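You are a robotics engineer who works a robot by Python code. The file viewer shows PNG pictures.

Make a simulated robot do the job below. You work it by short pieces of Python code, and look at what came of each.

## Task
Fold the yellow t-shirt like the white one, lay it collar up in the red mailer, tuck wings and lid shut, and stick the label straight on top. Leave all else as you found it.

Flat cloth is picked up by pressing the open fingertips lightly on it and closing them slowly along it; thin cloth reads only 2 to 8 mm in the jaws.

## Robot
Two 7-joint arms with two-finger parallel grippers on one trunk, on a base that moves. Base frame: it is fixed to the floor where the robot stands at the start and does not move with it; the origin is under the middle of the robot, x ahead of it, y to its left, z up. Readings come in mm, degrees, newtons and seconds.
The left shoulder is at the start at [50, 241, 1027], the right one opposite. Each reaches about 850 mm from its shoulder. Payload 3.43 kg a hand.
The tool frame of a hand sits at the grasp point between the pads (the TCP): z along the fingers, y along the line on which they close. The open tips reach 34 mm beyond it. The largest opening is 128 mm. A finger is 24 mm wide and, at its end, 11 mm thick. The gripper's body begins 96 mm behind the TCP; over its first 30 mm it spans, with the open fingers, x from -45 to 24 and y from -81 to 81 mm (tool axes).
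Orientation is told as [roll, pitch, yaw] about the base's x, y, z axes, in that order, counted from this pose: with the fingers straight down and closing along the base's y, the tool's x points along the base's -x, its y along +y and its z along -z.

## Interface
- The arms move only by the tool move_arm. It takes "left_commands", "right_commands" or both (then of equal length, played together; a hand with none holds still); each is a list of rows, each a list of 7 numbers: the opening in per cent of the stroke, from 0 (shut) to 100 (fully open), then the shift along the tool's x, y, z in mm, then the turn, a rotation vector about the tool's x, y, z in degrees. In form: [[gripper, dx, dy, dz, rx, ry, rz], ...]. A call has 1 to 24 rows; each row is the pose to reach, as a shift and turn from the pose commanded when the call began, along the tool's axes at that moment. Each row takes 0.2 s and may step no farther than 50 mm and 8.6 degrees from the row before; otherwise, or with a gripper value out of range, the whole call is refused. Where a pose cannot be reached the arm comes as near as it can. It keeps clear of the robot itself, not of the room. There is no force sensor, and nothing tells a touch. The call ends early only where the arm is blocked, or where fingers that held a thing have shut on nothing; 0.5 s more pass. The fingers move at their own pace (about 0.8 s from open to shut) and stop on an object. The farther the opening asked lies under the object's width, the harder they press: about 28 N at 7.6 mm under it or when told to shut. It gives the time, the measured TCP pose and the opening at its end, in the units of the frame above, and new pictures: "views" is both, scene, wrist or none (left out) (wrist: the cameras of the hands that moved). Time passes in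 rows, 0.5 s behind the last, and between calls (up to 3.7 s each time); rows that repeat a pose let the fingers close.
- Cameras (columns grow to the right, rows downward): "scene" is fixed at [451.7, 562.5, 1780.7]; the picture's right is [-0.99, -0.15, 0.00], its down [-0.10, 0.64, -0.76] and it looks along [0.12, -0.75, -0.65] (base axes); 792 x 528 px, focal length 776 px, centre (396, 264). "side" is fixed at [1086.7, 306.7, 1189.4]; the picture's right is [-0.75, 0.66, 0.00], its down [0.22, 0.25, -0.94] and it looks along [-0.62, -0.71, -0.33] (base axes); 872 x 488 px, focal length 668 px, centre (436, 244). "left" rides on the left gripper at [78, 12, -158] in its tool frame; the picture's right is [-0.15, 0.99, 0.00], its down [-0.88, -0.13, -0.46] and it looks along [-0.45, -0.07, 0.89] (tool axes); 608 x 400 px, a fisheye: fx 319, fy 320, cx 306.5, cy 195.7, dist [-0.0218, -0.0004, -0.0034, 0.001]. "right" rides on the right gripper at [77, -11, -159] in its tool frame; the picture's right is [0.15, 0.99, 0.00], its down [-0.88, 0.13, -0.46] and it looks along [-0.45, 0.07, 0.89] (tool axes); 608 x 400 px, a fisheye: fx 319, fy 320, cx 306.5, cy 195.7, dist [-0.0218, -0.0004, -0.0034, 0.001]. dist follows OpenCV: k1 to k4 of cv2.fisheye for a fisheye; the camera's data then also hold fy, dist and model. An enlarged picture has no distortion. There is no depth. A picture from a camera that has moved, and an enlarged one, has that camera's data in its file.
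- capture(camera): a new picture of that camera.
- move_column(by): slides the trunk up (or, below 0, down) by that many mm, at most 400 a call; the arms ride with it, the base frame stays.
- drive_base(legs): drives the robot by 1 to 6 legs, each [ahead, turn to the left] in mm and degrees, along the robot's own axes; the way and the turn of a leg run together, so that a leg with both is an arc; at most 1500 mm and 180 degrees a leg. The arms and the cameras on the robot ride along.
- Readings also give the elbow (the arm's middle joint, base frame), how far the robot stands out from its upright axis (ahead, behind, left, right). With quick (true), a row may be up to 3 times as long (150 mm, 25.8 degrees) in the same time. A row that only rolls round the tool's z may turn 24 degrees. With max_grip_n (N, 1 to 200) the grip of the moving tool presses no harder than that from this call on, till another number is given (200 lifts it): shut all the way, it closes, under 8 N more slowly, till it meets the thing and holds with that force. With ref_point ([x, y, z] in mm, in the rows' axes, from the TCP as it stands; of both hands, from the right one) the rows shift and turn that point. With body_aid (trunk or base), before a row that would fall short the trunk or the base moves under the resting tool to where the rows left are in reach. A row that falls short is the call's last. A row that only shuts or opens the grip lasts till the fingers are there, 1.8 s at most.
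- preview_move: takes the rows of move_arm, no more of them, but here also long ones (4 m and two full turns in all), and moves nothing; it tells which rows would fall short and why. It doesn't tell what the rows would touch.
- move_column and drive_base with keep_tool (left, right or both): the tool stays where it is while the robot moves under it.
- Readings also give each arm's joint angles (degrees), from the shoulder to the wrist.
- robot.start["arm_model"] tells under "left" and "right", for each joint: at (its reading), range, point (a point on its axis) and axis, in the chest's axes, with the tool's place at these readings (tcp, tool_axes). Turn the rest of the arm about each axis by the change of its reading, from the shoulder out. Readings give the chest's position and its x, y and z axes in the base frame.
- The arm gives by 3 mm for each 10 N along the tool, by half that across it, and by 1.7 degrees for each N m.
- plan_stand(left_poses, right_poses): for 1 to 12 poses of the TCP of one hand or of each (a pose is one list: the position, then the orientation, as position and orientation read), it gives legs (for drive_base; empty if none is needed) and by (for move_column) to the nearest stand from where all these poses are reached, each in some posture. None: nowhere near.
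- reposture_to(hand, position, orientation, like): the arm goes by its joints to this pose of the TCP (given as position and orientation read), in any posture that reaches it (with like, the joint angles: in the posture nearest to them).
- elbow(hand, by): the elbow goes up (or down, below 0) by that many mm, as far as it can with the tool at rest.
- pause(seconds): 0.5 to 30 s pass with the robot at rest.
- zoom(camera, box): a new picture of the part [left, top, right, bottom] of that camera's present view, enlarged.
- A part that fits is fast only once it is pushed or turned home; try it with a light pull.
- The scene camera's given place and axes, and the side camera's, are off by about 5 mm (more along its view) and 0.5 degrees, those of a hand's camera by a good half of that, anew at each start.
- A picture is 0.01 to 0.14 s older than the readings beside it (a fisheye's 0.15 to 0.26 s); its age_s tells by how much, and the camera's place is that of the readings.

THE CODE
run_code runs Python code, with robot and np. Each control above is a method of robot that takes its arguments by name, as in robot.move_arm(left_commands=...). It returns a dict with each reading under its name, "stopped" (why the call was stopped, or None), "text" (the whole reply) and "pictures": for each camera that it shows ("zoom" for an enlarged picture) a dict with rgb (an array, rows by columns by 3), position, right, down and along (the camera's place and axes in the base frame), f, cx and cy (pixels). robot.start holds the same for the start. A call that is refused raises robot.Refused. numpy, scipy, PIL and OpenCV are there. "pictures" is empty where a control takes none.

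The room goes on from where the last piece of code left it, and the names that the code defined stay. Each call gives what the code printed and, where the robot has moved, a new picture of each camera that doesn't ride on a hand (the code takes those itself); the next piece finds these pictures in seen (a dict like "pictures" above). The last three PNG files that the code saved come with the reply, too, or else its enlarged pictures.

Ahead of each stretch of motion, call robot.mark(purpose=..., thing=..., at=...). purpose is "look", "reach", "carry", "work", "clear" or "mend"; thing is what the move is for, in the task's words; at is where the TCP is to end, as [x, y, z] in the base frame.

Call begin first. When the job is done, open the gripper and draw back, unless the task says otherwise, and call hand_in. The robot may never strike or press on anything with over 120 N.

Request:
begin()

```text
The code runs in /workdir/runs/start0.
t: 0.0
left_position: [439.5, 24.9, 933.4]
left_orientation: [0.0, 0.1, 0.1]
left_finger_gap: 128.0
left_joint angles: [102.2, 14.8, -79.9, 87.7, -78.3, 103.5, -104.5]
left_elbow: [347.0, 301.0, 1096.0]
right_position: [367.4, -342.1, 983.2]
right_orientation: [-0.1, 0.0, 0.0]
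right_finger_gap: 128.0
right_joint angles: [-13.9, 123.2, 32.1, 109.6, -54.7, 92.1, -146.2]
right_elbow: [109.0, -495.0, 1197.0]
trunk travel left (down, up): [-199.0, 202.0]
robot x, y, heading: [-1.9, -0.9, -0.1]
stands out: [480.0, 280.0, 360.0, 570.0]
chest position: [0.0, 0.0, 1027.5]
chest axes: [[1.0, 0.0, 0.0], [0.0, 1.0, 0.0], [0.0, 0.0, 1.0]]
at 0 s; pictures: scene, side
```

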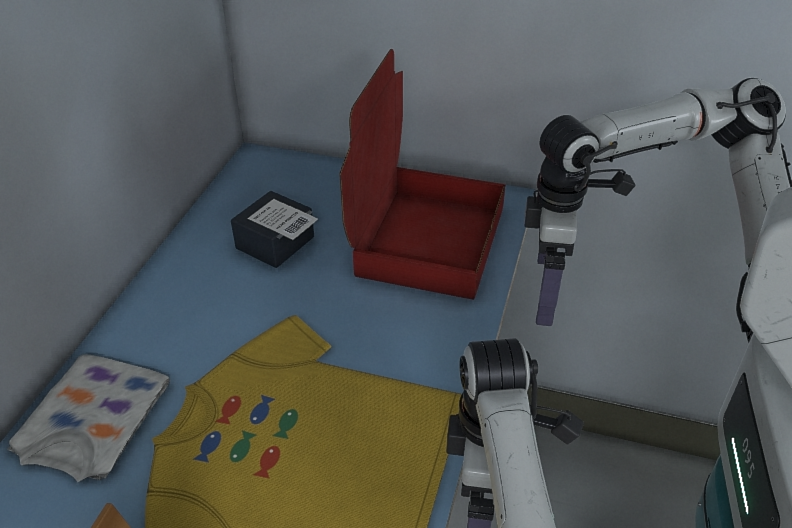

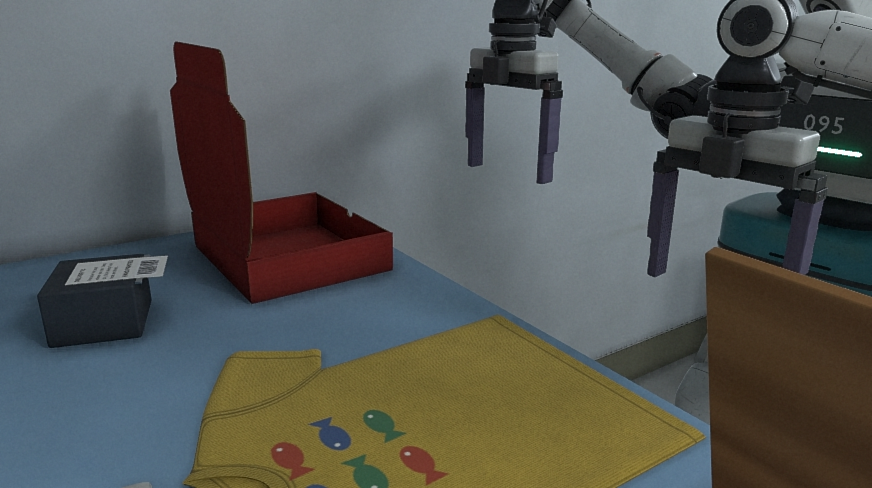

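```python
import numpy as np, cv2, json
from PIL import Image
print(robot.start.keys())
for k,v in robot.start.items():
    if k!='pictures': print(k, v)
for k,p in robot.start['pictures'].items():
    print(k,{a:(b if a!='rgb' else b.shape) for a,b in p.items()})
L=robot.capture(camera='left'); R=robot.capture(camera='right')
print(L['text'])
for n,c in (('left',L),('right',R)):
    p=c['pictures'][n]
    print({a:(b if a!='rgb' else b.shape) for a,b in p.items()})
    Image.fromarray(p['rgb']).resize((1216,800),Image.LANCZOS).save(n+'0.png')
```

```text
dict_keys(['stopped', 'text', 't', 'left_position', 'left_orientation', 'left_finger_gap', 'left_joint angles', 'left_elbow', 'right_position', 'right_orientation', 'right_finger_gap', 'right_joint angles', 'right_elbow', 'trunk travel left (down, up)', 'robot x, y, heading', 'stands out', 'chest position', 'chest axes', 'pictures', 'arm_model'])
stopped None
text t: 0.0
left_position: [439.5, 24.9, 933.4]
left_orientation: [0.0, 0.1, 0.1]
left_finger_gap: 128.0
left_joint angles: [102.2, 14.8, -79.9, 87.7, -78.3, 103.5, -104.5]
left_elbow: [347.0, 301.0, 1096.0]
right_position: [367.4, -342.1, 983.2]
right_orientation: [-0.1, 0.0, 0.0]
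right_finger_gap: 128.0
right_joint angles: [-13.9, 123.2, 32.1, 109.6, -54.7, 92.1, -146.2]
right_elbow: [109.0, -495.0, 1197.0]
trunk travel left (down, up): [-199.0, 202.0]
robot x, y, heading: [-1.9, -0.9, -0.1]
stands out: [480.0, 280.0, 360.0, 570.0]
chest position: [0.0, 0.0, 1027.5]
chest axes: [[1.0, 0.0, 0.0], [0.0, 1.0, 0.0], [0.0, 0.0, 1.0]]
t 0.0
left_position [439.5, 24.9, 933.4]
left_orientation [0.0, 0.1, 0.1]
left_finger_gap 128.0
left_joint angles [102.2, 14.8, -79.9, 87.7, -78.3, 103.5, -104.5]
left_elbow [347.0, 301.0, 1096.0]
right_position [367.4, -342.1, 983.2]
right_orientation [-0.1, 0.0, 0.0]
right_finger_gap 128.0
right_joint angles [-13.9, 123.2, 32.1, 109.6, -54.7, 92.1, -146.2]
right_elbow [109.0, -495.0, 1197.0]
trunk travel left (down, up) [-199.0, 202.0]
robot x, y, heading [-1.9, -0.9, -0.1]
stands out [480.0, 280.0, 360.0, 570.0]
chest position [0.0, 0.0, 1027.5]
chest axes [[1.0, 0.0, 0.0], [0.0, 1.0, 0.0], [0.0, 0.0, 1.0]]
arm_model {'left': {'at': [102.24, 14.79, -79.87, 87.68, -78.33, 103.5, -104.53], 'range': [[-66.0, 170.0], [-23.0, 147.0], [-147.0, 147.0], [2.0, 144.0], [-164.0, 164.0], [-115.0, 115.0], [-172.0, 172.0]], 'point': [[50.0, 176.8, 0.0], [50.0, 241.2, 0.0], [137.9, 264.9, 19.1], [347.1, 301.3, 68.1], [389.4, 216.8, 94.4], [439.7, 24.9, 141.9], [439.6, 24.9, 86.9]], 'axis': [[0.0, -1.0, 0.0], [-0.212, 0.0, 0.9773], [-0.9449, -0.2553, -0.205], [0.2526, -0.17, -0.9525], [-0.2464, 0.9407, -0.2332], [0.9674, 0.2531, -0.001], [0.0011, 0.0001, 1.0]], 'slides': [False, False, False, False, False, False, False], 'tcp': [439.5, 24.9, -94.1], 'tool_axes': [[-1.0, -0.0023, 0.0011], [-0.0023, 1.0, -0.0001], [-0.0011, -0.0001, -1.0]]}, 'right': {'at': [-13.89, 123.25, 32.08, 109.65, -54.74, 92.07, -146.2], 'range': [[-66.0, 170.0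], [-23.0, 147.0], [-147.0, 147.0], [2.0, 144.0], [-164.0, 164.0], [-115.0, 115.0], [-172.0, 172.0]], 'point': [[50.0, -176.7, 0.0], [50.0, -241.1, 0.0], [62.2, -318.9, 49.5], [109.4, -494.6, 169.5], [197.9, -455.1, 184.5], [367.3, -341.8, 191.8], [367.4, -341.8, 136.8]], 'axis': [[0.0, -1.0, 0.0], [-0.9708, 0.0, 0.24], [0.1316, -0.8363, 0.5322], [-0.3454, 0.4646, 0.8154], [0.8308, 0.5554, 0.0355], [-0.5557, 0.8314, -0.0012], [0.0001, -0.0013, -1.0]], 'slides': [False, False, False, False, False, False, False], 'tcp': [367.4, -342.1, -44.2], 'tool_axes': [[-1.0, 0.0006, -0.0001], [0.0006, 1.0, -0.0013], [0.0001, -0.0013, -1.0]]}}
scene {'position': array([ 451.7,  562.5, 1780.7]), 'right': array([-0.9881, -0.154 ,  0.    ]), 'down': array([-0.1004,  0.6446, -0.7579]), 'along': array([ 0.1167, -0.7488, -0.6524]), 'f': 776.5, 'cx': 396.0, 'cy': 264.0, 'age_s': 0.016, 'rgb': (528, 792, 3)}
right {'position': array([ 290.3, -353.4, 1142.1]), 'right': array([-0.1455,  0.9893, -0.0026]), 'down': array([0.881 , 0.1308, 0.4547]), 'along': array([ 0.4503,  0.0638, -0.8906]), 'f': 319.0, 'cx': 306.5, 'cy': 195.7, 'fy': 320.0, 'dist': array([-0.0218, -0.0004, -0.0034,  0.001 ]), 'model': 'fisheye', 'age_s': 0.242, 'rgb': (400, 608, 3)}
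left {'position': array([ 361.5,   37.6, 1092.6]), 'right': array([ 0.1449,  0.9895, -0.0017]), 'down': array([ 0.8815, -0.1283,  0.4545]), 'along': array([ 0.4494, -0.0674, -0.8908]), 'f': 319.0, 'cx': 306.5, 'cy': 195.7, 'fy': 320.0, 'dist': array([-0.0218, -0.0004, -0.0034,  0.001 ]), 'model': 'fisheye', 'age_s': 0.196, 'rgb': (400, 608, 3)}
side {'position': array([1086.7,  306.7, 1189.4]), 'right': array([-0.7502,  0.6612,  0.    ]), 'down': array([ 0.2197,  0.2493, -0.9432]), 'along': array([-0.6236, -0.7076, -0.3324]), 'f': 667.5, 'cx': 436.0, 'cy': 244.0, 'age_s': 0.032, 'rgb': (488, 872, 3)}
taken
{'position': array([ 361.5,   37.6, 1092.6]), 'right': array([ 0.1449,  0.9895, -0.0017]), 'down': array([ 0.8815, -0.1283,  0.4545]), 'along': array([ 0.4494, -0.0674, -0.8908]), 'f': 319.0, 'cx': 306.5, 'cy': 195.7, 'fy': 320.0, 'dist': array([-0.0218, -0.0004, -0.0034,  0.001 ]), 'model': 'fisheye', 'age_s': 0.196, 'rgb': (400, 608, 3)}
{'position': array([ 290.3, -353.4, 1142.1]), 'right': array([-0.1455,  0.9893, -0.0026]), 'down': array([0.881 , 0.1308, 0.4547]), 'along': array([ 0.4503,  0.0638, -0.8906]), 'f': 319.0, 'cx': 306.5, 'cy': 195.7, 'fy': 320.0, 'dist': array([-0.0218, -0.0004, -0.0034,  0.001 ]), 'model': 'fisheye', 'age_s': 0.242, 'rgb': (400, 608, 3)}
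at 0 s; pictures: left0.png, right0.png
```

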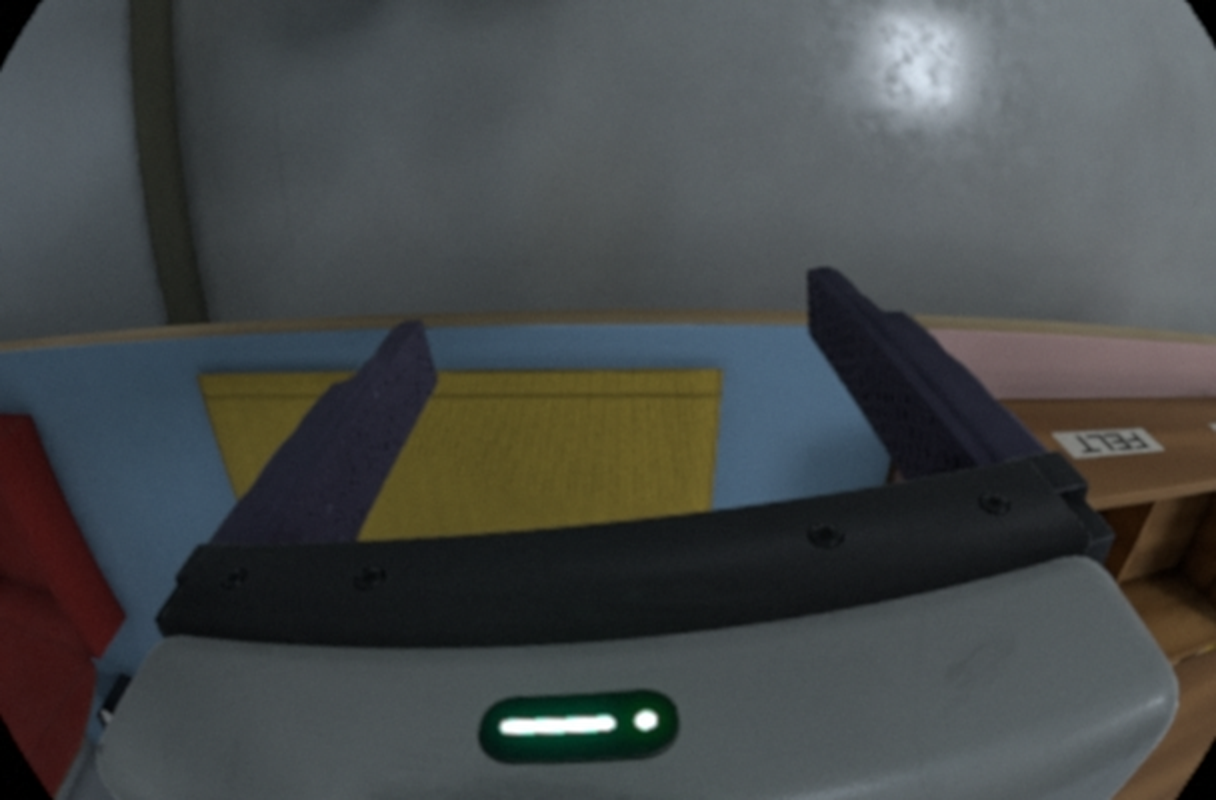

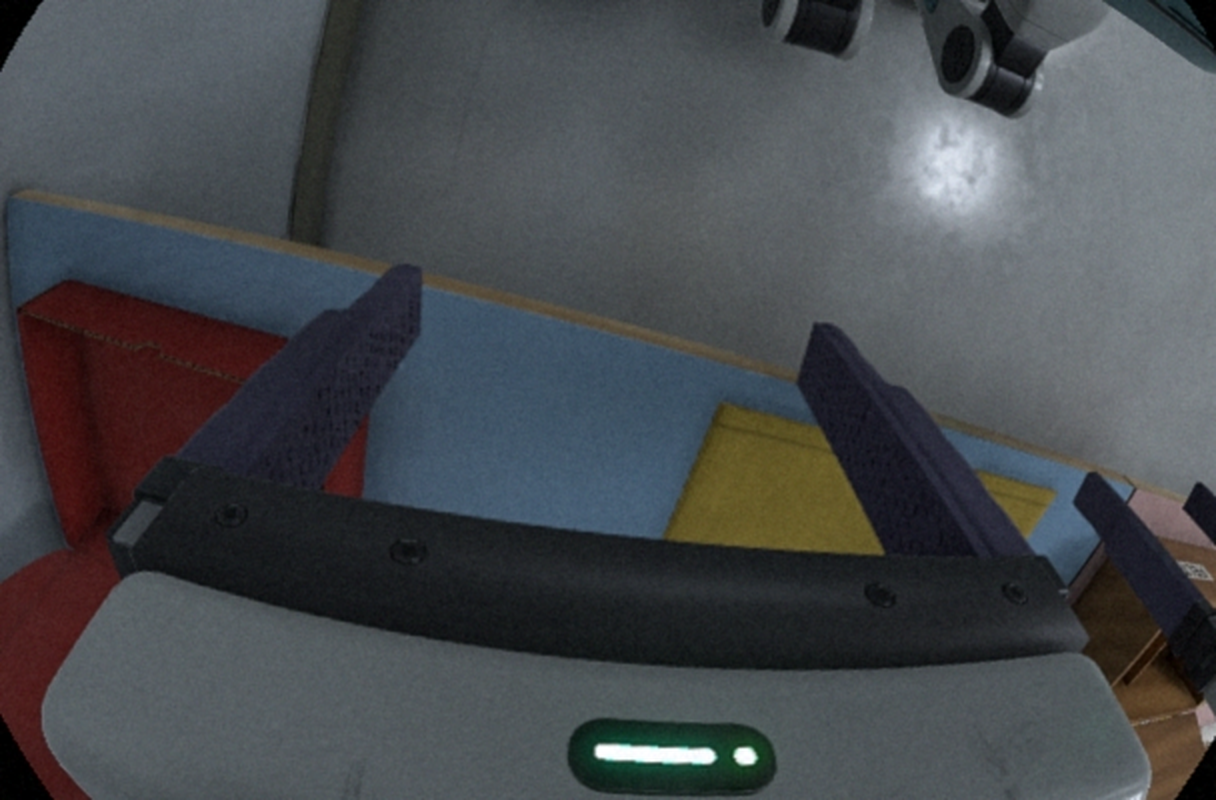

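```python
S0=robot.start['pictures']
def zoom(cam,box,name=None):
    r=robot.zoom(camera=cam,box=box)
    p=r['pictures']['zoom']
    if name: Image.fromarray(p['rgb']).save(name+'.png')
    return p
z1=zoom('scene',[300,30,560,310],'z1')
z2=zoom('side',[150,30,420,320],'z2')
z3=zoom('scene',[0,330,200,500],'z3')
print(z1['rgb'].shape,{a:(b if a!='rgb' else b.shape) for a,b in z1.items()})
```

```text
(528, 792, 3) {'position': array([ 451.7,  562.5, 1780.7]), 'right': array([-0.9881, -0.154 ,  0.    ]), 'down': array([-0.1004,  0.6446, -0.7579]), 'along': array([ 0.1167, -0.7488, -0.6524]), 'f': 1464.2, 'cx': 331.9, 'cy': 441.3, 'age_s': 0.016, 'rgb': (528, 792, 3)}
at 0 s; pictures: z1.png, z2.png, z3.png
```

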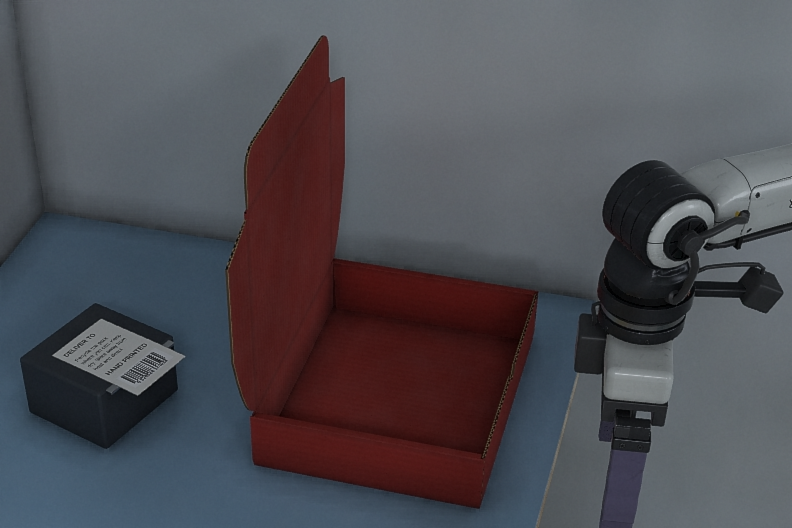

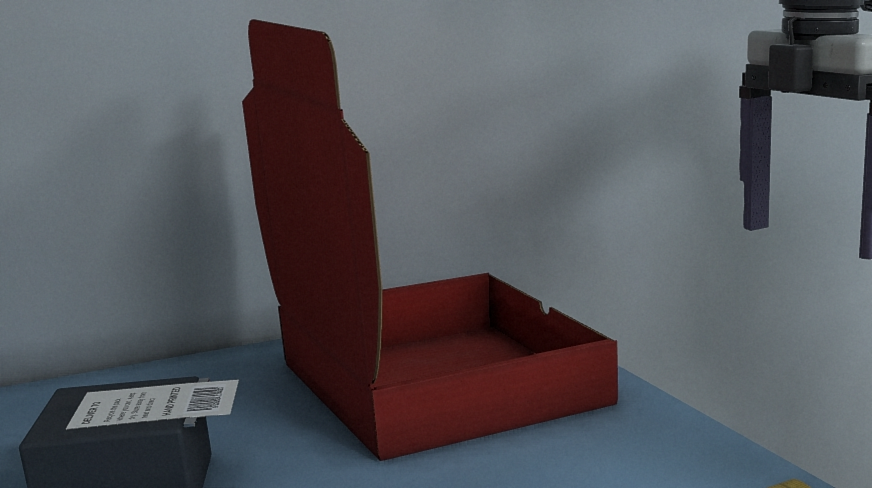

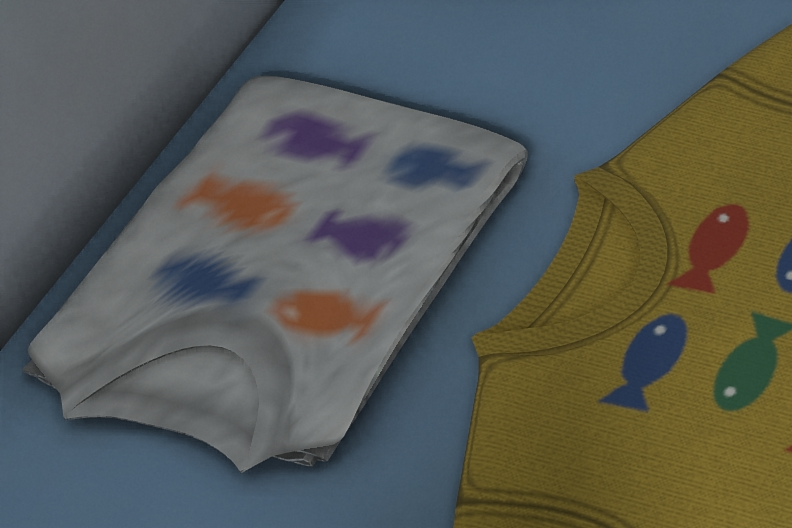

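```python
def ray(p,u,v):
    if p.get('model')=='fisheye':
        K=np.array([[p['f'],0,p['cx']],[0,p['fy'],p['cy']],[0,0,1]],float)
        xy=cv2.fisheye.undistortPoints(np.array([[[u,v]]],float),K,np.array(p['dist'],float))[0,0]
    else:
        xy=((u-p['cx'])/p['f'],(v-p['cy'])/p['f'])
    d=xy[0]*np.array(p['right'])+xy[1]*np.array(p['down'])+np.array(p['along'])
    return np.array(p['position'],float),d/np.linalg.norm(d)
def onz(p,u,v,z):
    o,d=ray(p,u,v); return o+d*(z-o[2])/d[2]
def tri(*obs):
    A=np.zeros((3,3));b=np.zeros(3);rs=[]
    for p,u,v in obs:
        o,d=ray(p,u,v);M=np.eye(3)-np.outer(d,d);A+=M;b+=M@o;rs.append((o,d,M))
    X=np.linalg.solve(A,b)
    return X,[round(float(np.linalg.norm(M@(X-o))),1) for o,d,M in rs]
def proj(p,X):
    X=np.atleast_2d(np.array(X,float))-np.array(p['position'])
    c=np.stack([X@p['right'],X@p['down'],X@p['along']],1)
    if p.get('model')=='fisheye':
        r=np.hypot(c[:,0],c[:,1]);th=np.arctan2(r,c[:,2]);k=p['dist']
        td=th*(1+k[0]*th**2+k[1]*th**4+k[2]*th**6+k[3]*th**8)
        s=td/np.maximum(r,1e-9)
        return np.stack([p['cx']+p['f']*c[:,0]*s,p['cy']+p['fy']*c[:,1]*s],1)
    return np.stack([p['cx']+p['f']*c[:,0]/c[:,2],p['cy']+p['f']*c[:,1]/c[:,2]],1)
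np.set_printoptions(precision=1,suppress=True,linewidth=160)
sc=S0['scene'];sd=S0['side']
print('hem r', tri((sc,462,393),(sd,499,316)))
print('sleeve a', tri((sc,296,316),(sd,233,352)))
print('sleeve b', tri((sc,332,346),(sd,321,350)))
print('armpit', tri((sc,318,362),(sd,322,369)))
print('box near-left bottom front', tri((z1,481,507),(z2,618,404)))
print('box near-left top front', tri((z1,484,456),(z2,617,340)))
print('box near-left bottom back', tri((z1,254,464),(z2,381,459)))
print('box left top back', tri((z1,252,414),(z2,373,389)))
print('box right top front', tri((z1,537,292),(z2,489,273)))
za=zoom('scene',[0,280,480,528],'za')
zb=zoom('side',[150,290,720,488],'zb')
zc=zoom('scene',[215,175,335,275],'zc')
```

```text
hem r (array([ 471. , -264.4,  792.5]), [3.6, 3.6])
sleeve a (array([ 788.4, -409.4,  787.1]), [2.3, 2.3])
sleeve b (array([ 705.6, -341.8,  789.4]), [0.1, 0.1])
armpit (array([ 723.8, -309.4,  782.4]), [1.5, 1.5])
box near-left bottom front (array([ 468.2, -501.7,  786.8]), [0.6, 0.6])
box near-left top front (array([ 469.4, -500.5,  853.6]), [1.6, 1.6])
box near-left bottom back (array([ 702.7, -530. ,  788.2]), [0.5, 0.5])
box left top back (array([ 702.7, -532.3,  852.2]), [0.2, 0.2])
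box right top front (array([ 433.3, -783.9,  854.8]), [0.2, 0.2])
at 0 s; pictures: za.png, zb.png, zc.png
```

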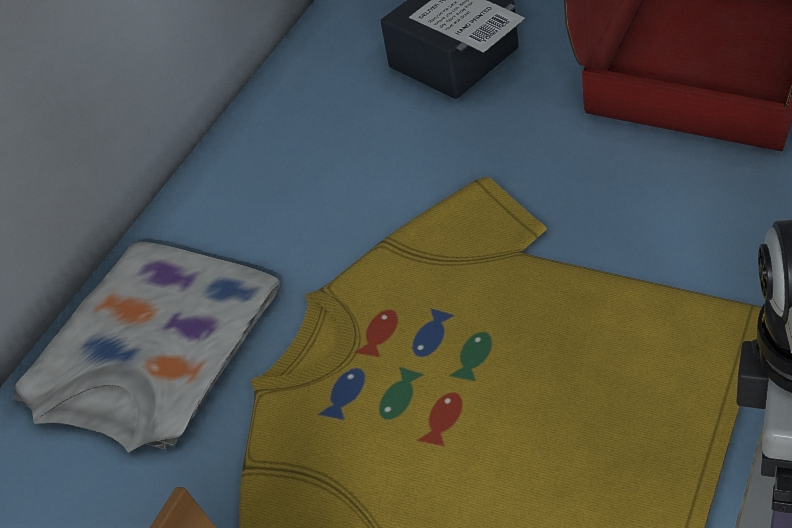

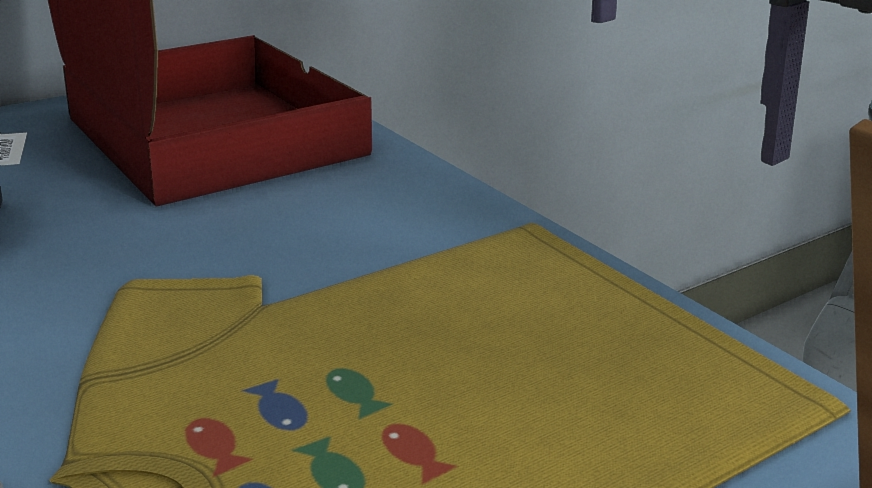

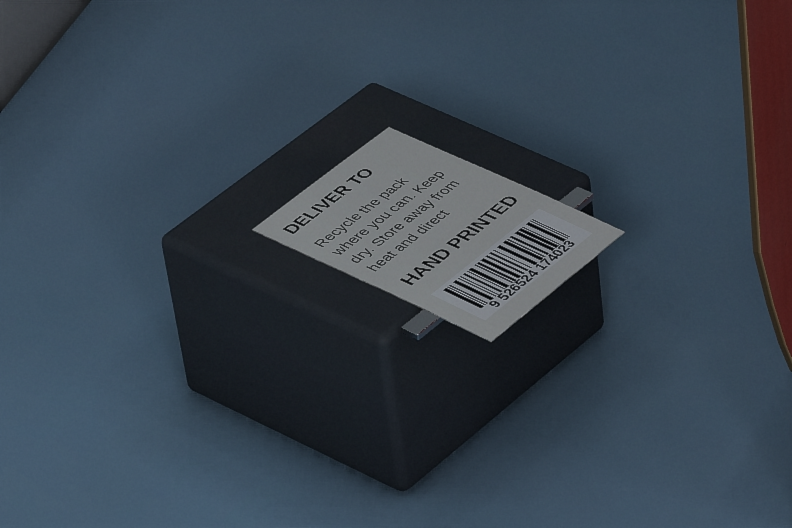

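```python
from PIL import ImageDraw
def ortho(p,z,xr,yr,s=1.0,grid=50,name=None,gain=1.5):
    # image: up = +x, left = +y
    xs=np.arange(xr[1],xr[0],-1/s); ys=np.arange(yr[1],yr[0],-1/s)
    Y,X=np.meshgrid(ys,xs)
    P=np.stack([X.ravel(),Y.ravel(),np.full(X.size,z)],1)
    uv=proj(p,P).astype(np.float32)
    im=cv2.remap(p['rgb'],uv[:,0].reshape(X.shape),uv[:,1].reshape(X.shape),cv2.INTER_CUBIC)
    im=np.clip(im.astype(float)*gain,0,255).astype(np.uint8)
    I=Image.fromarray(im)
    if grid:
        d=ImageDraw.Draw(I,'RGBA')
        for x in range(int(np.ceil(xr[0]/grid))*grid,int(xr[1])+1,grid):
            v=(xr[1]-x)*s; d.line([(0,v),(I.size[0],v)],fill=(255,255,255,70)); d.text((2,v),str(x),fill=(255,255,0,255))
        for y in range(int(np.ceil(yr[0]/grid))*grid,int(yr[1])+1,grid):
            u=(yr[1]-y)*s; d.line([(u,0),(u,I.size[1])],fill=(255,255,255,70)); d.text((u+2,2),str(y),fill=(255,255,0,255))
    if name: I.save(name+'.png')
    return I
ortho(sc,788,(380,1150),(-900,250),1.1,name='o1')
ortho(sd,788,(380,1150),(-900,250),1.1,name='o2')
l0=L['pictures']['left'];r0=R['pictures']['right']
ortho(l0,788,(380,1150),(-600,550),1.1,name='o3')
```

```text
at 0 s; pictures: o1.png, o2.png, o3.png
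```

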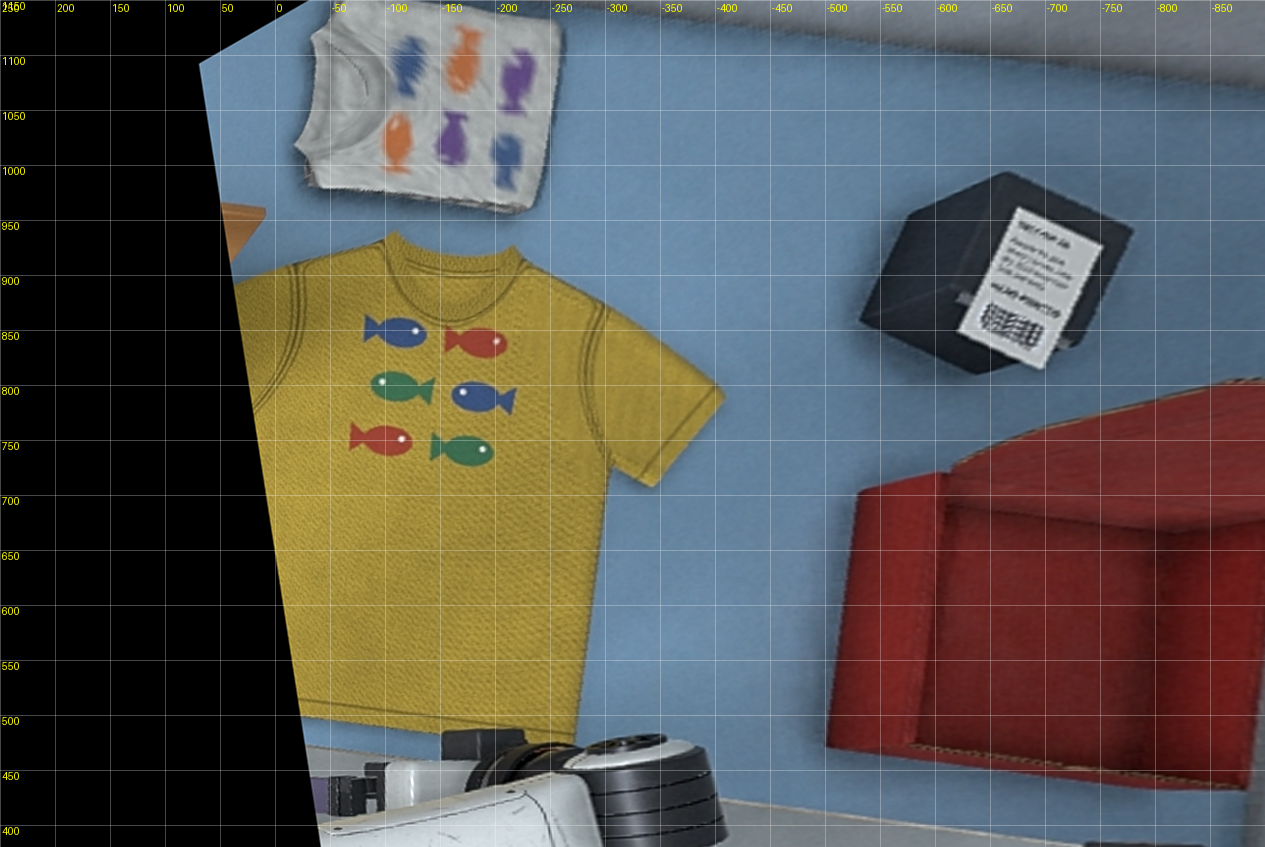

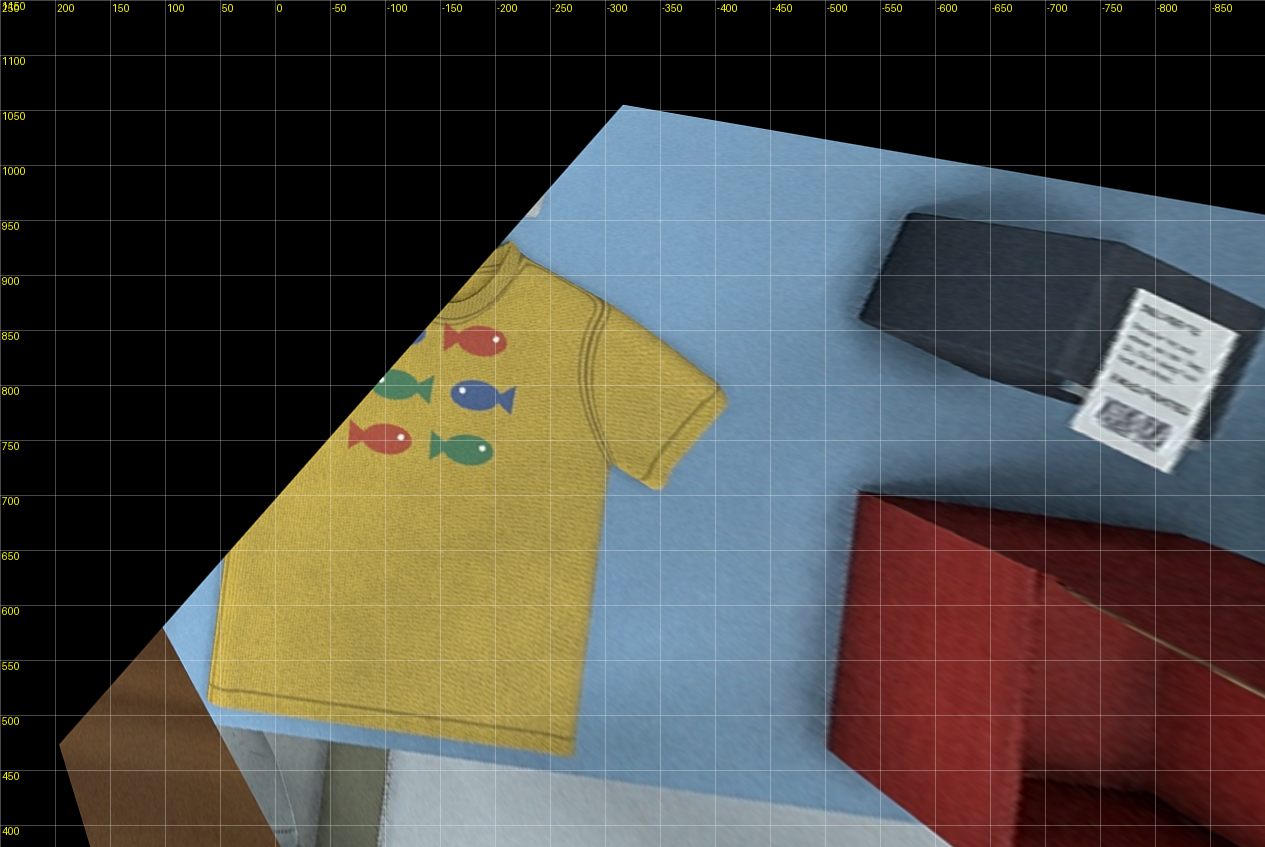

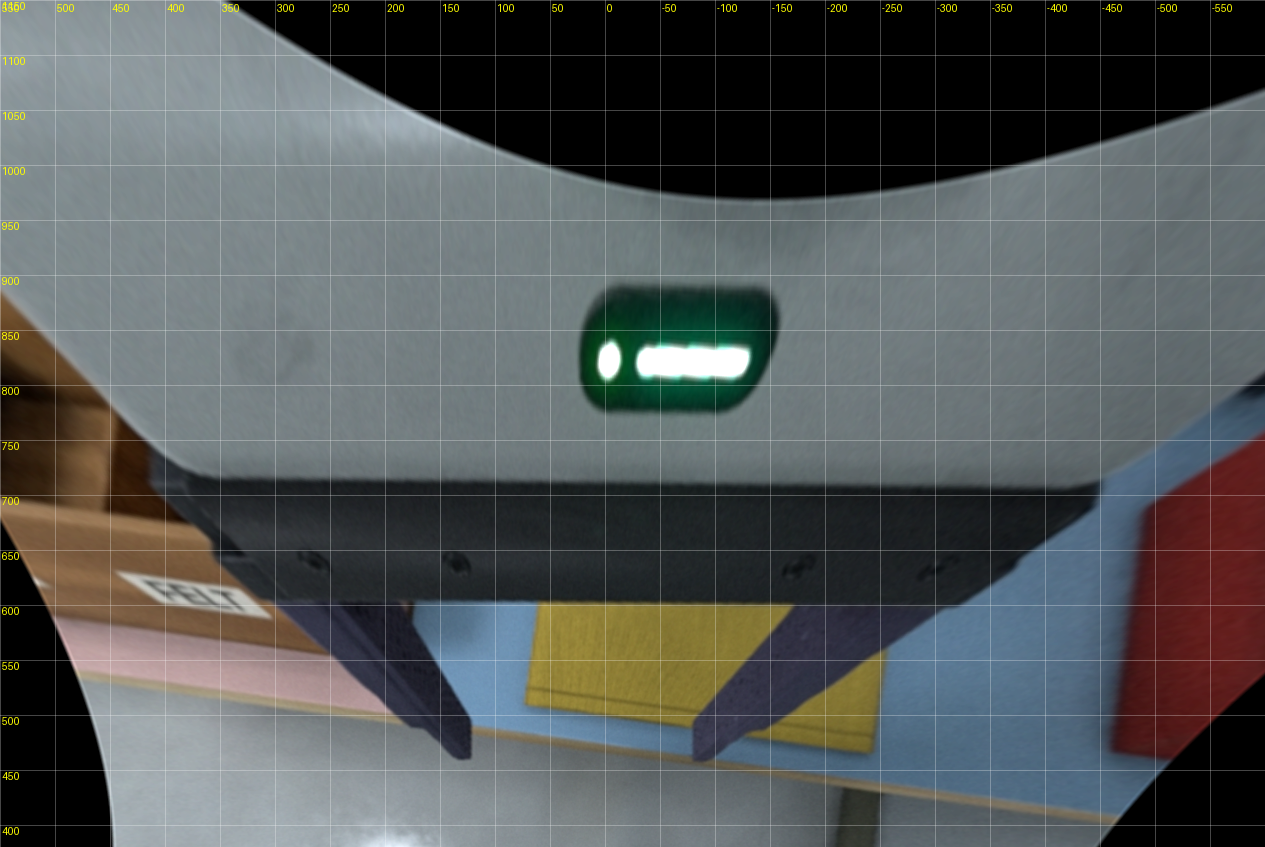

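```python
def crop(p,box,s=6,name=None,gain=1.6,step=10):
    x0,y0,x1,y1=box
    im=np.clip(p['rgb'][y0:y1,x0:x1].astype(float)*gain,0,255).astype(np.uint8)
    I=Image.fromarray(im).resize(((x1-x0)*s,(y1-y0)*s),Image.BICUBIC)
    d=ImageDraw.Draw(I,'RGBA')
    if step:
        for x in range((x0//step+1)*step,x1,step):
            u=(x-x0+0.5)*s; d.line([(u,0),(u,6)],fill=(255,255,0,255)); d.text((u-8,8),str(x),fill=(255,255,0,255))
        for y in range((y0//step+1)*step,y1,step):
            v=(y-y0+0.5)*s; d.line([(0,v),(6,v)],fill=(255,255,0,255)); d.text((8,v-5),str(y),fill=(255,255,0,255))
    if name: I.save(name+'.png')
    return I
print('hem L', tri((l0,360.3,184.3),(r0,527.3,245.3)), tri((l0,360.3,184.3),(sd,706,437)),tri((r0,527.3,245.3),(sd,706,437)))
print('hem R', tri((l0,99.3,186.8),(r0,360.8,201.8)), tri((l0,99.3,186.8),(sd,499,316)),tri((r0,360.8,201.8),(sd,499,316)))
print('box fr top', tri((r0,9.3,155.3),(z1,537,292)),tri((r0,9.3,155.3),(z2,489,273)))
print('box fl bot', tri((l0,14.8,207.3),(z1,481,507)),tri((l0,14.8,207.3),(z2,618,404)))
# undistorted zooms of the hand cameras
zl=zoom('left',[400,120,608,330],'zl'); zr=zoom('right',[0,80,220,300],'zr'); zr2=zoom('right',[480,200,608,400],'zr2')
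```

```text
hem L (array([517.9,  75.1, 771.4]), [0.2, 0.2]) (array([512.2,  67.9, 787.9]), [5.6, 5.6]) (array([509.5,  60.3, 784.6]), [0.4, 0.4])
hem R (array([ 472.7, -254.6,  773.4]), [2.1, 2.1]) (array([ 470.1, -254.2,  785.3]), [8.7, 8.7]) (array([ 468.3, -260.5,  789.8]), [2.1, 2.1])
box fr top (array([ 433.1, -757.1,  863.7]), [7.7, 7.7]) (array([ 439.2, -767.8,  853.9]), [6.2, 6.2])
box fl bot (array([ 475.7, -534.5,  749.3]), [8.7, 8.7]) (array([ 473.3, -488.4,  782.2]), [9.6, 9.6])
at 0 s; pictures: zl.png, zr.png, zr2.png
```

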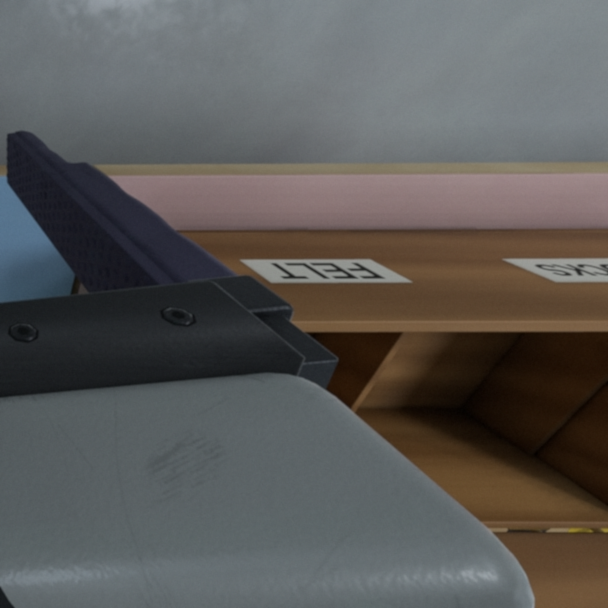

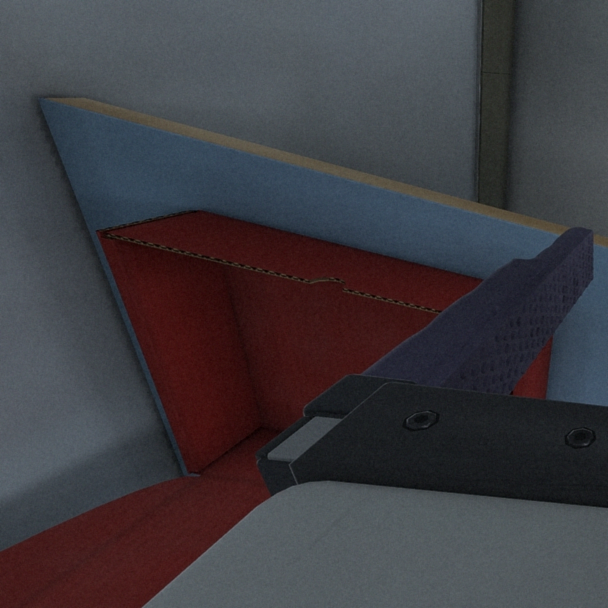

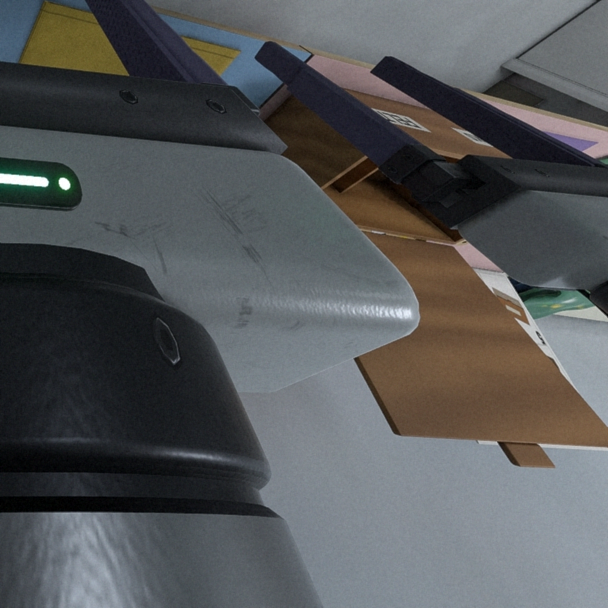

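```python
import time
def zoomg(cam,box,name=None,gain=1.6):
    p=robot.zoom(camera=cam,box=box)['pictures']['zoom']
    if name: Image.fromarray(np.clip(p['rgb']*float(gain),0,255).astype(np.uint8)).save(name+'.png')
    return p
q1=zoomg('side',[175,410,315,488],'q1')
q2=zoomg('side',[600,385,740,463],'q2')
q3=zoomg('scene',[60,400,192,488],'q3')
```

```text
at 0 s; pictures: q1.png, q2.png, q3.png
```

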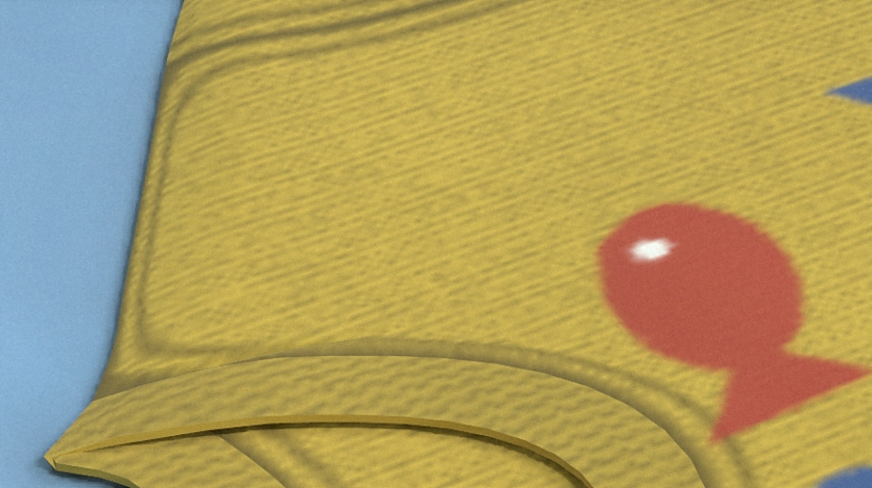

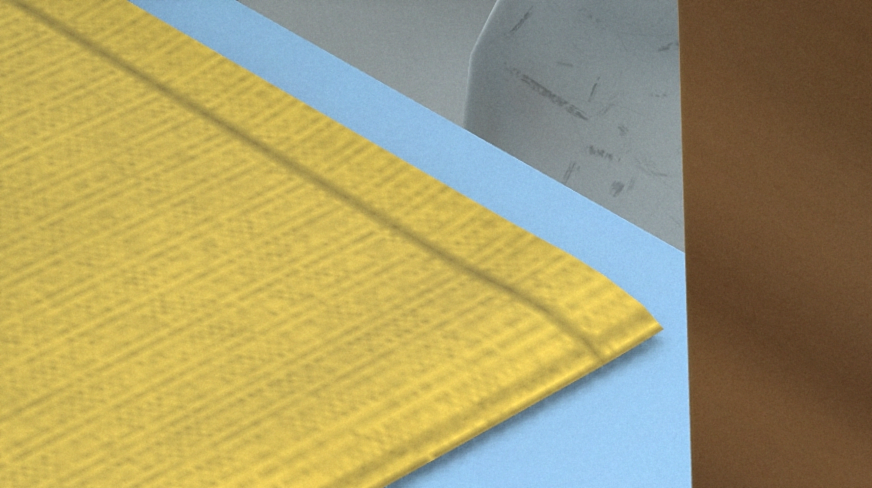

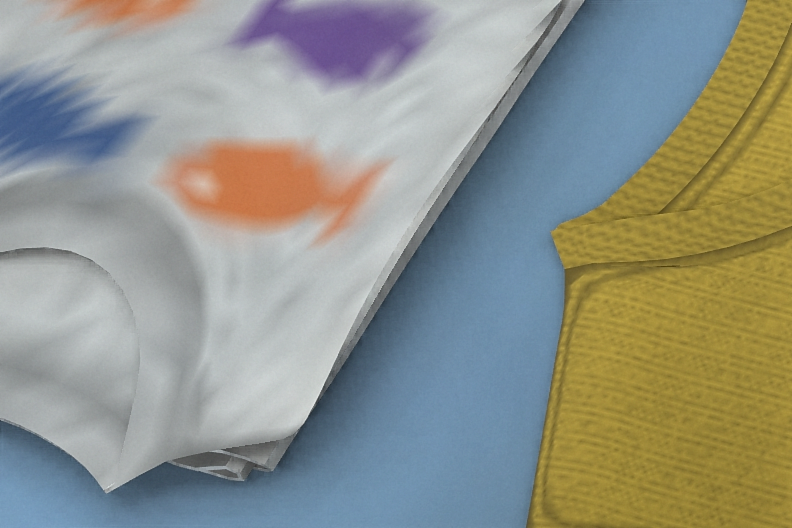

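```python
from scipy.spatial.transform import Rotation as Rot
R0=np.diag([-1.,1.,-1.])
def Rof(o): return Rot.from_euler('xyz',o,degrees=True).as_matrix()@R0
def oof(Rm): return Rot.from_matrix(Rm@R0.T).as_euler('xyz',degrees=True)
print(np.round(Rof(robot.start['left_orientation']),4))
def patch(cam,p,uv,half=22):
    u,v=uv; H,W=p['rgb'].shape[:2]
    asp=W/H
    x0=int(round(u-half*asp));x1=int(round(u+half*asp));y0=int(round(v-half));y1=int(round(v+half))
    x0=max(x0,0);y0=max(y0,0);x1=min(x1,W);y1=min(y1,H)
    return robot.zoom(camera=cam,box=[x0,y0,x1,y1])['pictures']['zoom']
def montage(items,name,size=300,cols=4,win=150,gain=1.8):
    # items: (label, pic, (u,v)) -> window of 'win' px round (u,v), ticks in pic px
    rows=(len(items)+cols-1)//cols
    M=Image.new('RGB',(cols*size,rows*size))
    for i,(lab,p,(u,v)) in enumerate(items):
        x0=int(round(u-win/2));y0=int(round(v-win/2))
        I=Image.fromarray(np.clip(p['rgb']*gain,0,255).astype(np.uint8)).crop((x0,y0,x0+win,y0+win)).resize((size,size),Image.BICUBIC)
        d=ImageDraw.Draw(I); s=size/win
        cu=(u-x0+0.5)*s;cv=(v-y0+0.5)*s
        d.line([(cu-12,cv),(cu-4,cv)],fill=(0,255,0));d.line([(cu+4,cv),(cu+12,cv)],fill=(0,255,0))
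        d.line([(cu,cv-12),(cu,cv-4)],fill=(0,255,0));d.line([(cu,cv+4),(cu,cv+12)],fill=(0,255,0))
        d.text((3,3),lab,fill=(255,255,0)); d.rectangle([0,0,size-1,size-1],outline=(0,0,0))
        M.paste(I,((i%cols)*size,(i//cols)*size))
    M.save(name+'.png')
h1=zoomg('side',[440,60,600,200],'h1',2.0)
h2=zoomg('side',[620,150,840,300],'h2',2.0)
h3=zoomg('scene',[480,220,620,340],'h3',2.0)
```

```text
[[-1. -0. -0.]
 [-0.  1. -0.]
 [ 0. -0. -1.]]
at 0 s; pictures: h1.png, h2.png, h3.png
```

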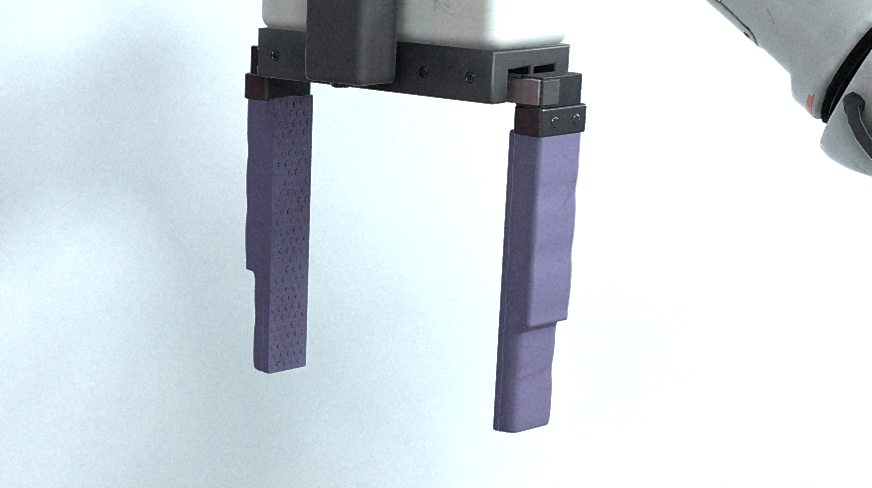

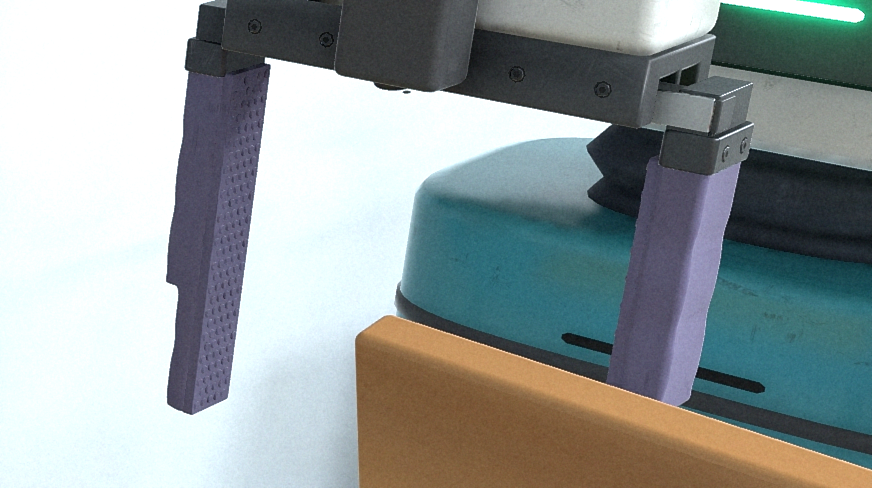

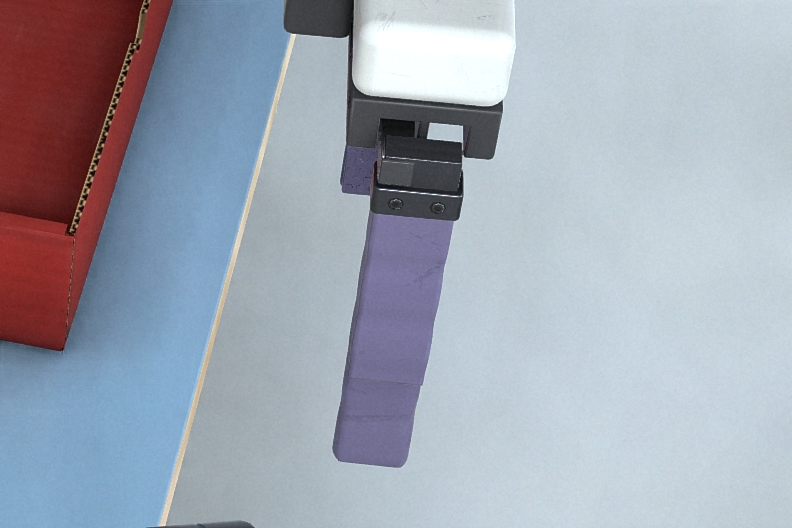

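```python
st=robot.start
def tp(st,hand,pt): return np.array(st[hand+'_position'])+Rof(st[hand+'_orientation'])@np.array(pt,float)
print('h1 right -y finger inner corners',proj(h1,[tp(st,'right',[-12,-64,34]),tp(st,'right',[12,-64,34])]))
print('h1 right +y finger',proj(h1,[tp(st,'right',[-12,64,34]),tp(st,'right',[-12,75,34]),tp(st,'right',[12,75,34])]))
print('h2 left -y finger inner',proj(h2,[tp(st,'left',[-12,-64,34]),tp(st,'left',[12,-64,34])]))
print('h3 right +y outer',proj(h3,[tp(st,'right',[-12,75,34]),tp(st,'right',[12,75,34])]))
print('h3 right -y inner',proj(h3,[tp(st,'right',[-12,-64,34])]))
w1=zoomg('left',[80,120,240,280],'w1',2.0)
w2=zoomg('left',[330,100,460,230],'w2',2.0)
w3=zoomg('right',[330,140,450,260],'w3',2.0)
print(proj(w1,[tp(st,'left',[12,-64,34]),tp(st,'left',[-12,-64,34])]))
print(proj(w2,[tp(st,'left',[12,64,34]),tp(st,'left',[-12,64,34])]))
print(proj(w3,[tp(st,'right',[12,64,34]),tp(st,'right',[-12,64,34])]))
print(proj(zr,[tp(st,'right',[12,-64,34]),tp(st,'right',[-12,-64,34])]))
```

```text
h1 right -y finger inner corners [[277.7 399.4]
 [316.1 391. ]]
h1 right +y finger [[501.4 455.9]
 [522.7 461.2]
 [561.1 451.1]]
h2 left -y finger inner [[209.7 446.6]
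 [247.1 428.5]]
h3 right +y outer [[307.5 497.4]
 [379.2 505.3]]
h3 right -y inner [[316.9 228.8]]
[[513.7 204.2]
 [541.8 293.5]]
[[298.9 209.8]
 [300.2 352.6]]
[[353.6 137.1]
 [307.3 285.7]]
[[594.  236.5]
 [593.7 285.7]]
at 0 s; pictures: w1.png, w2.png, w3.png
```

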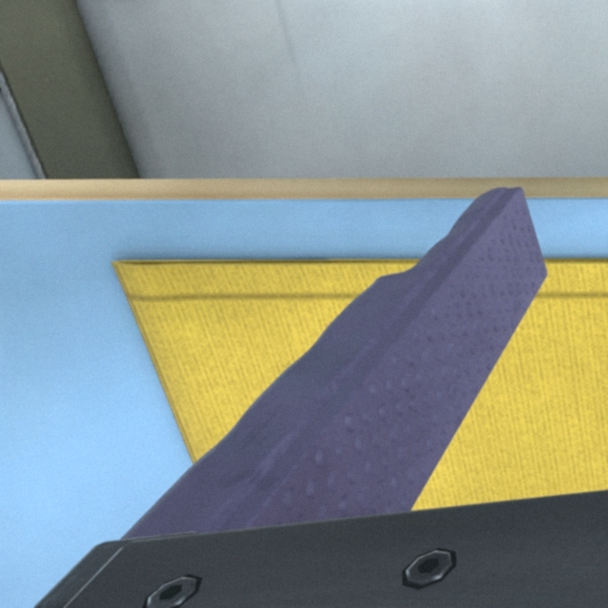

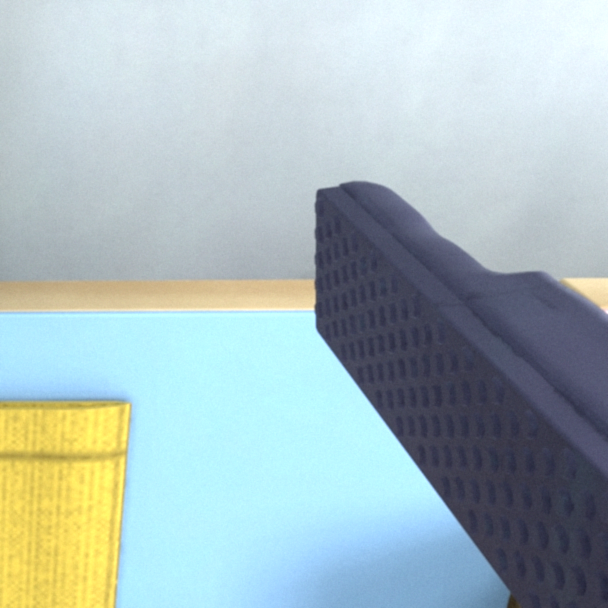

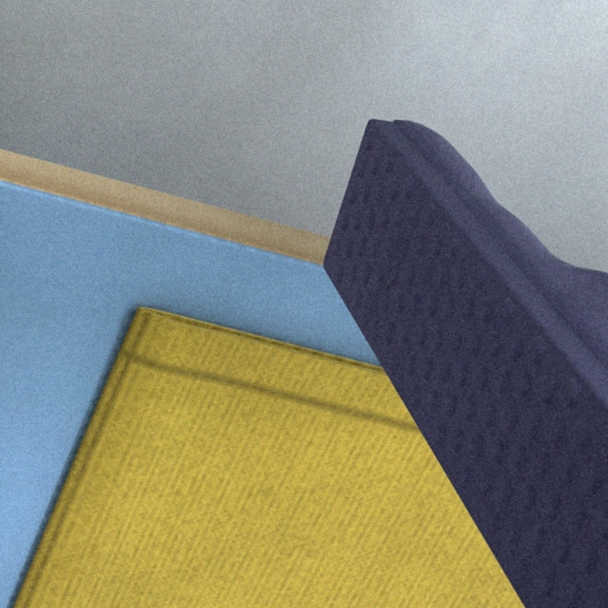

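```python
b1=zoomg('scene',[410,160,530,310],'b1',2.0)
b2=zoomg('side',[230,180,410,310],'b2',2.0)
b3=zoomg('scene',[170,300,350,490],'b3',1.6)
```

```text
at 0 s; pictures: b1.png, b2.png, b3.png
```

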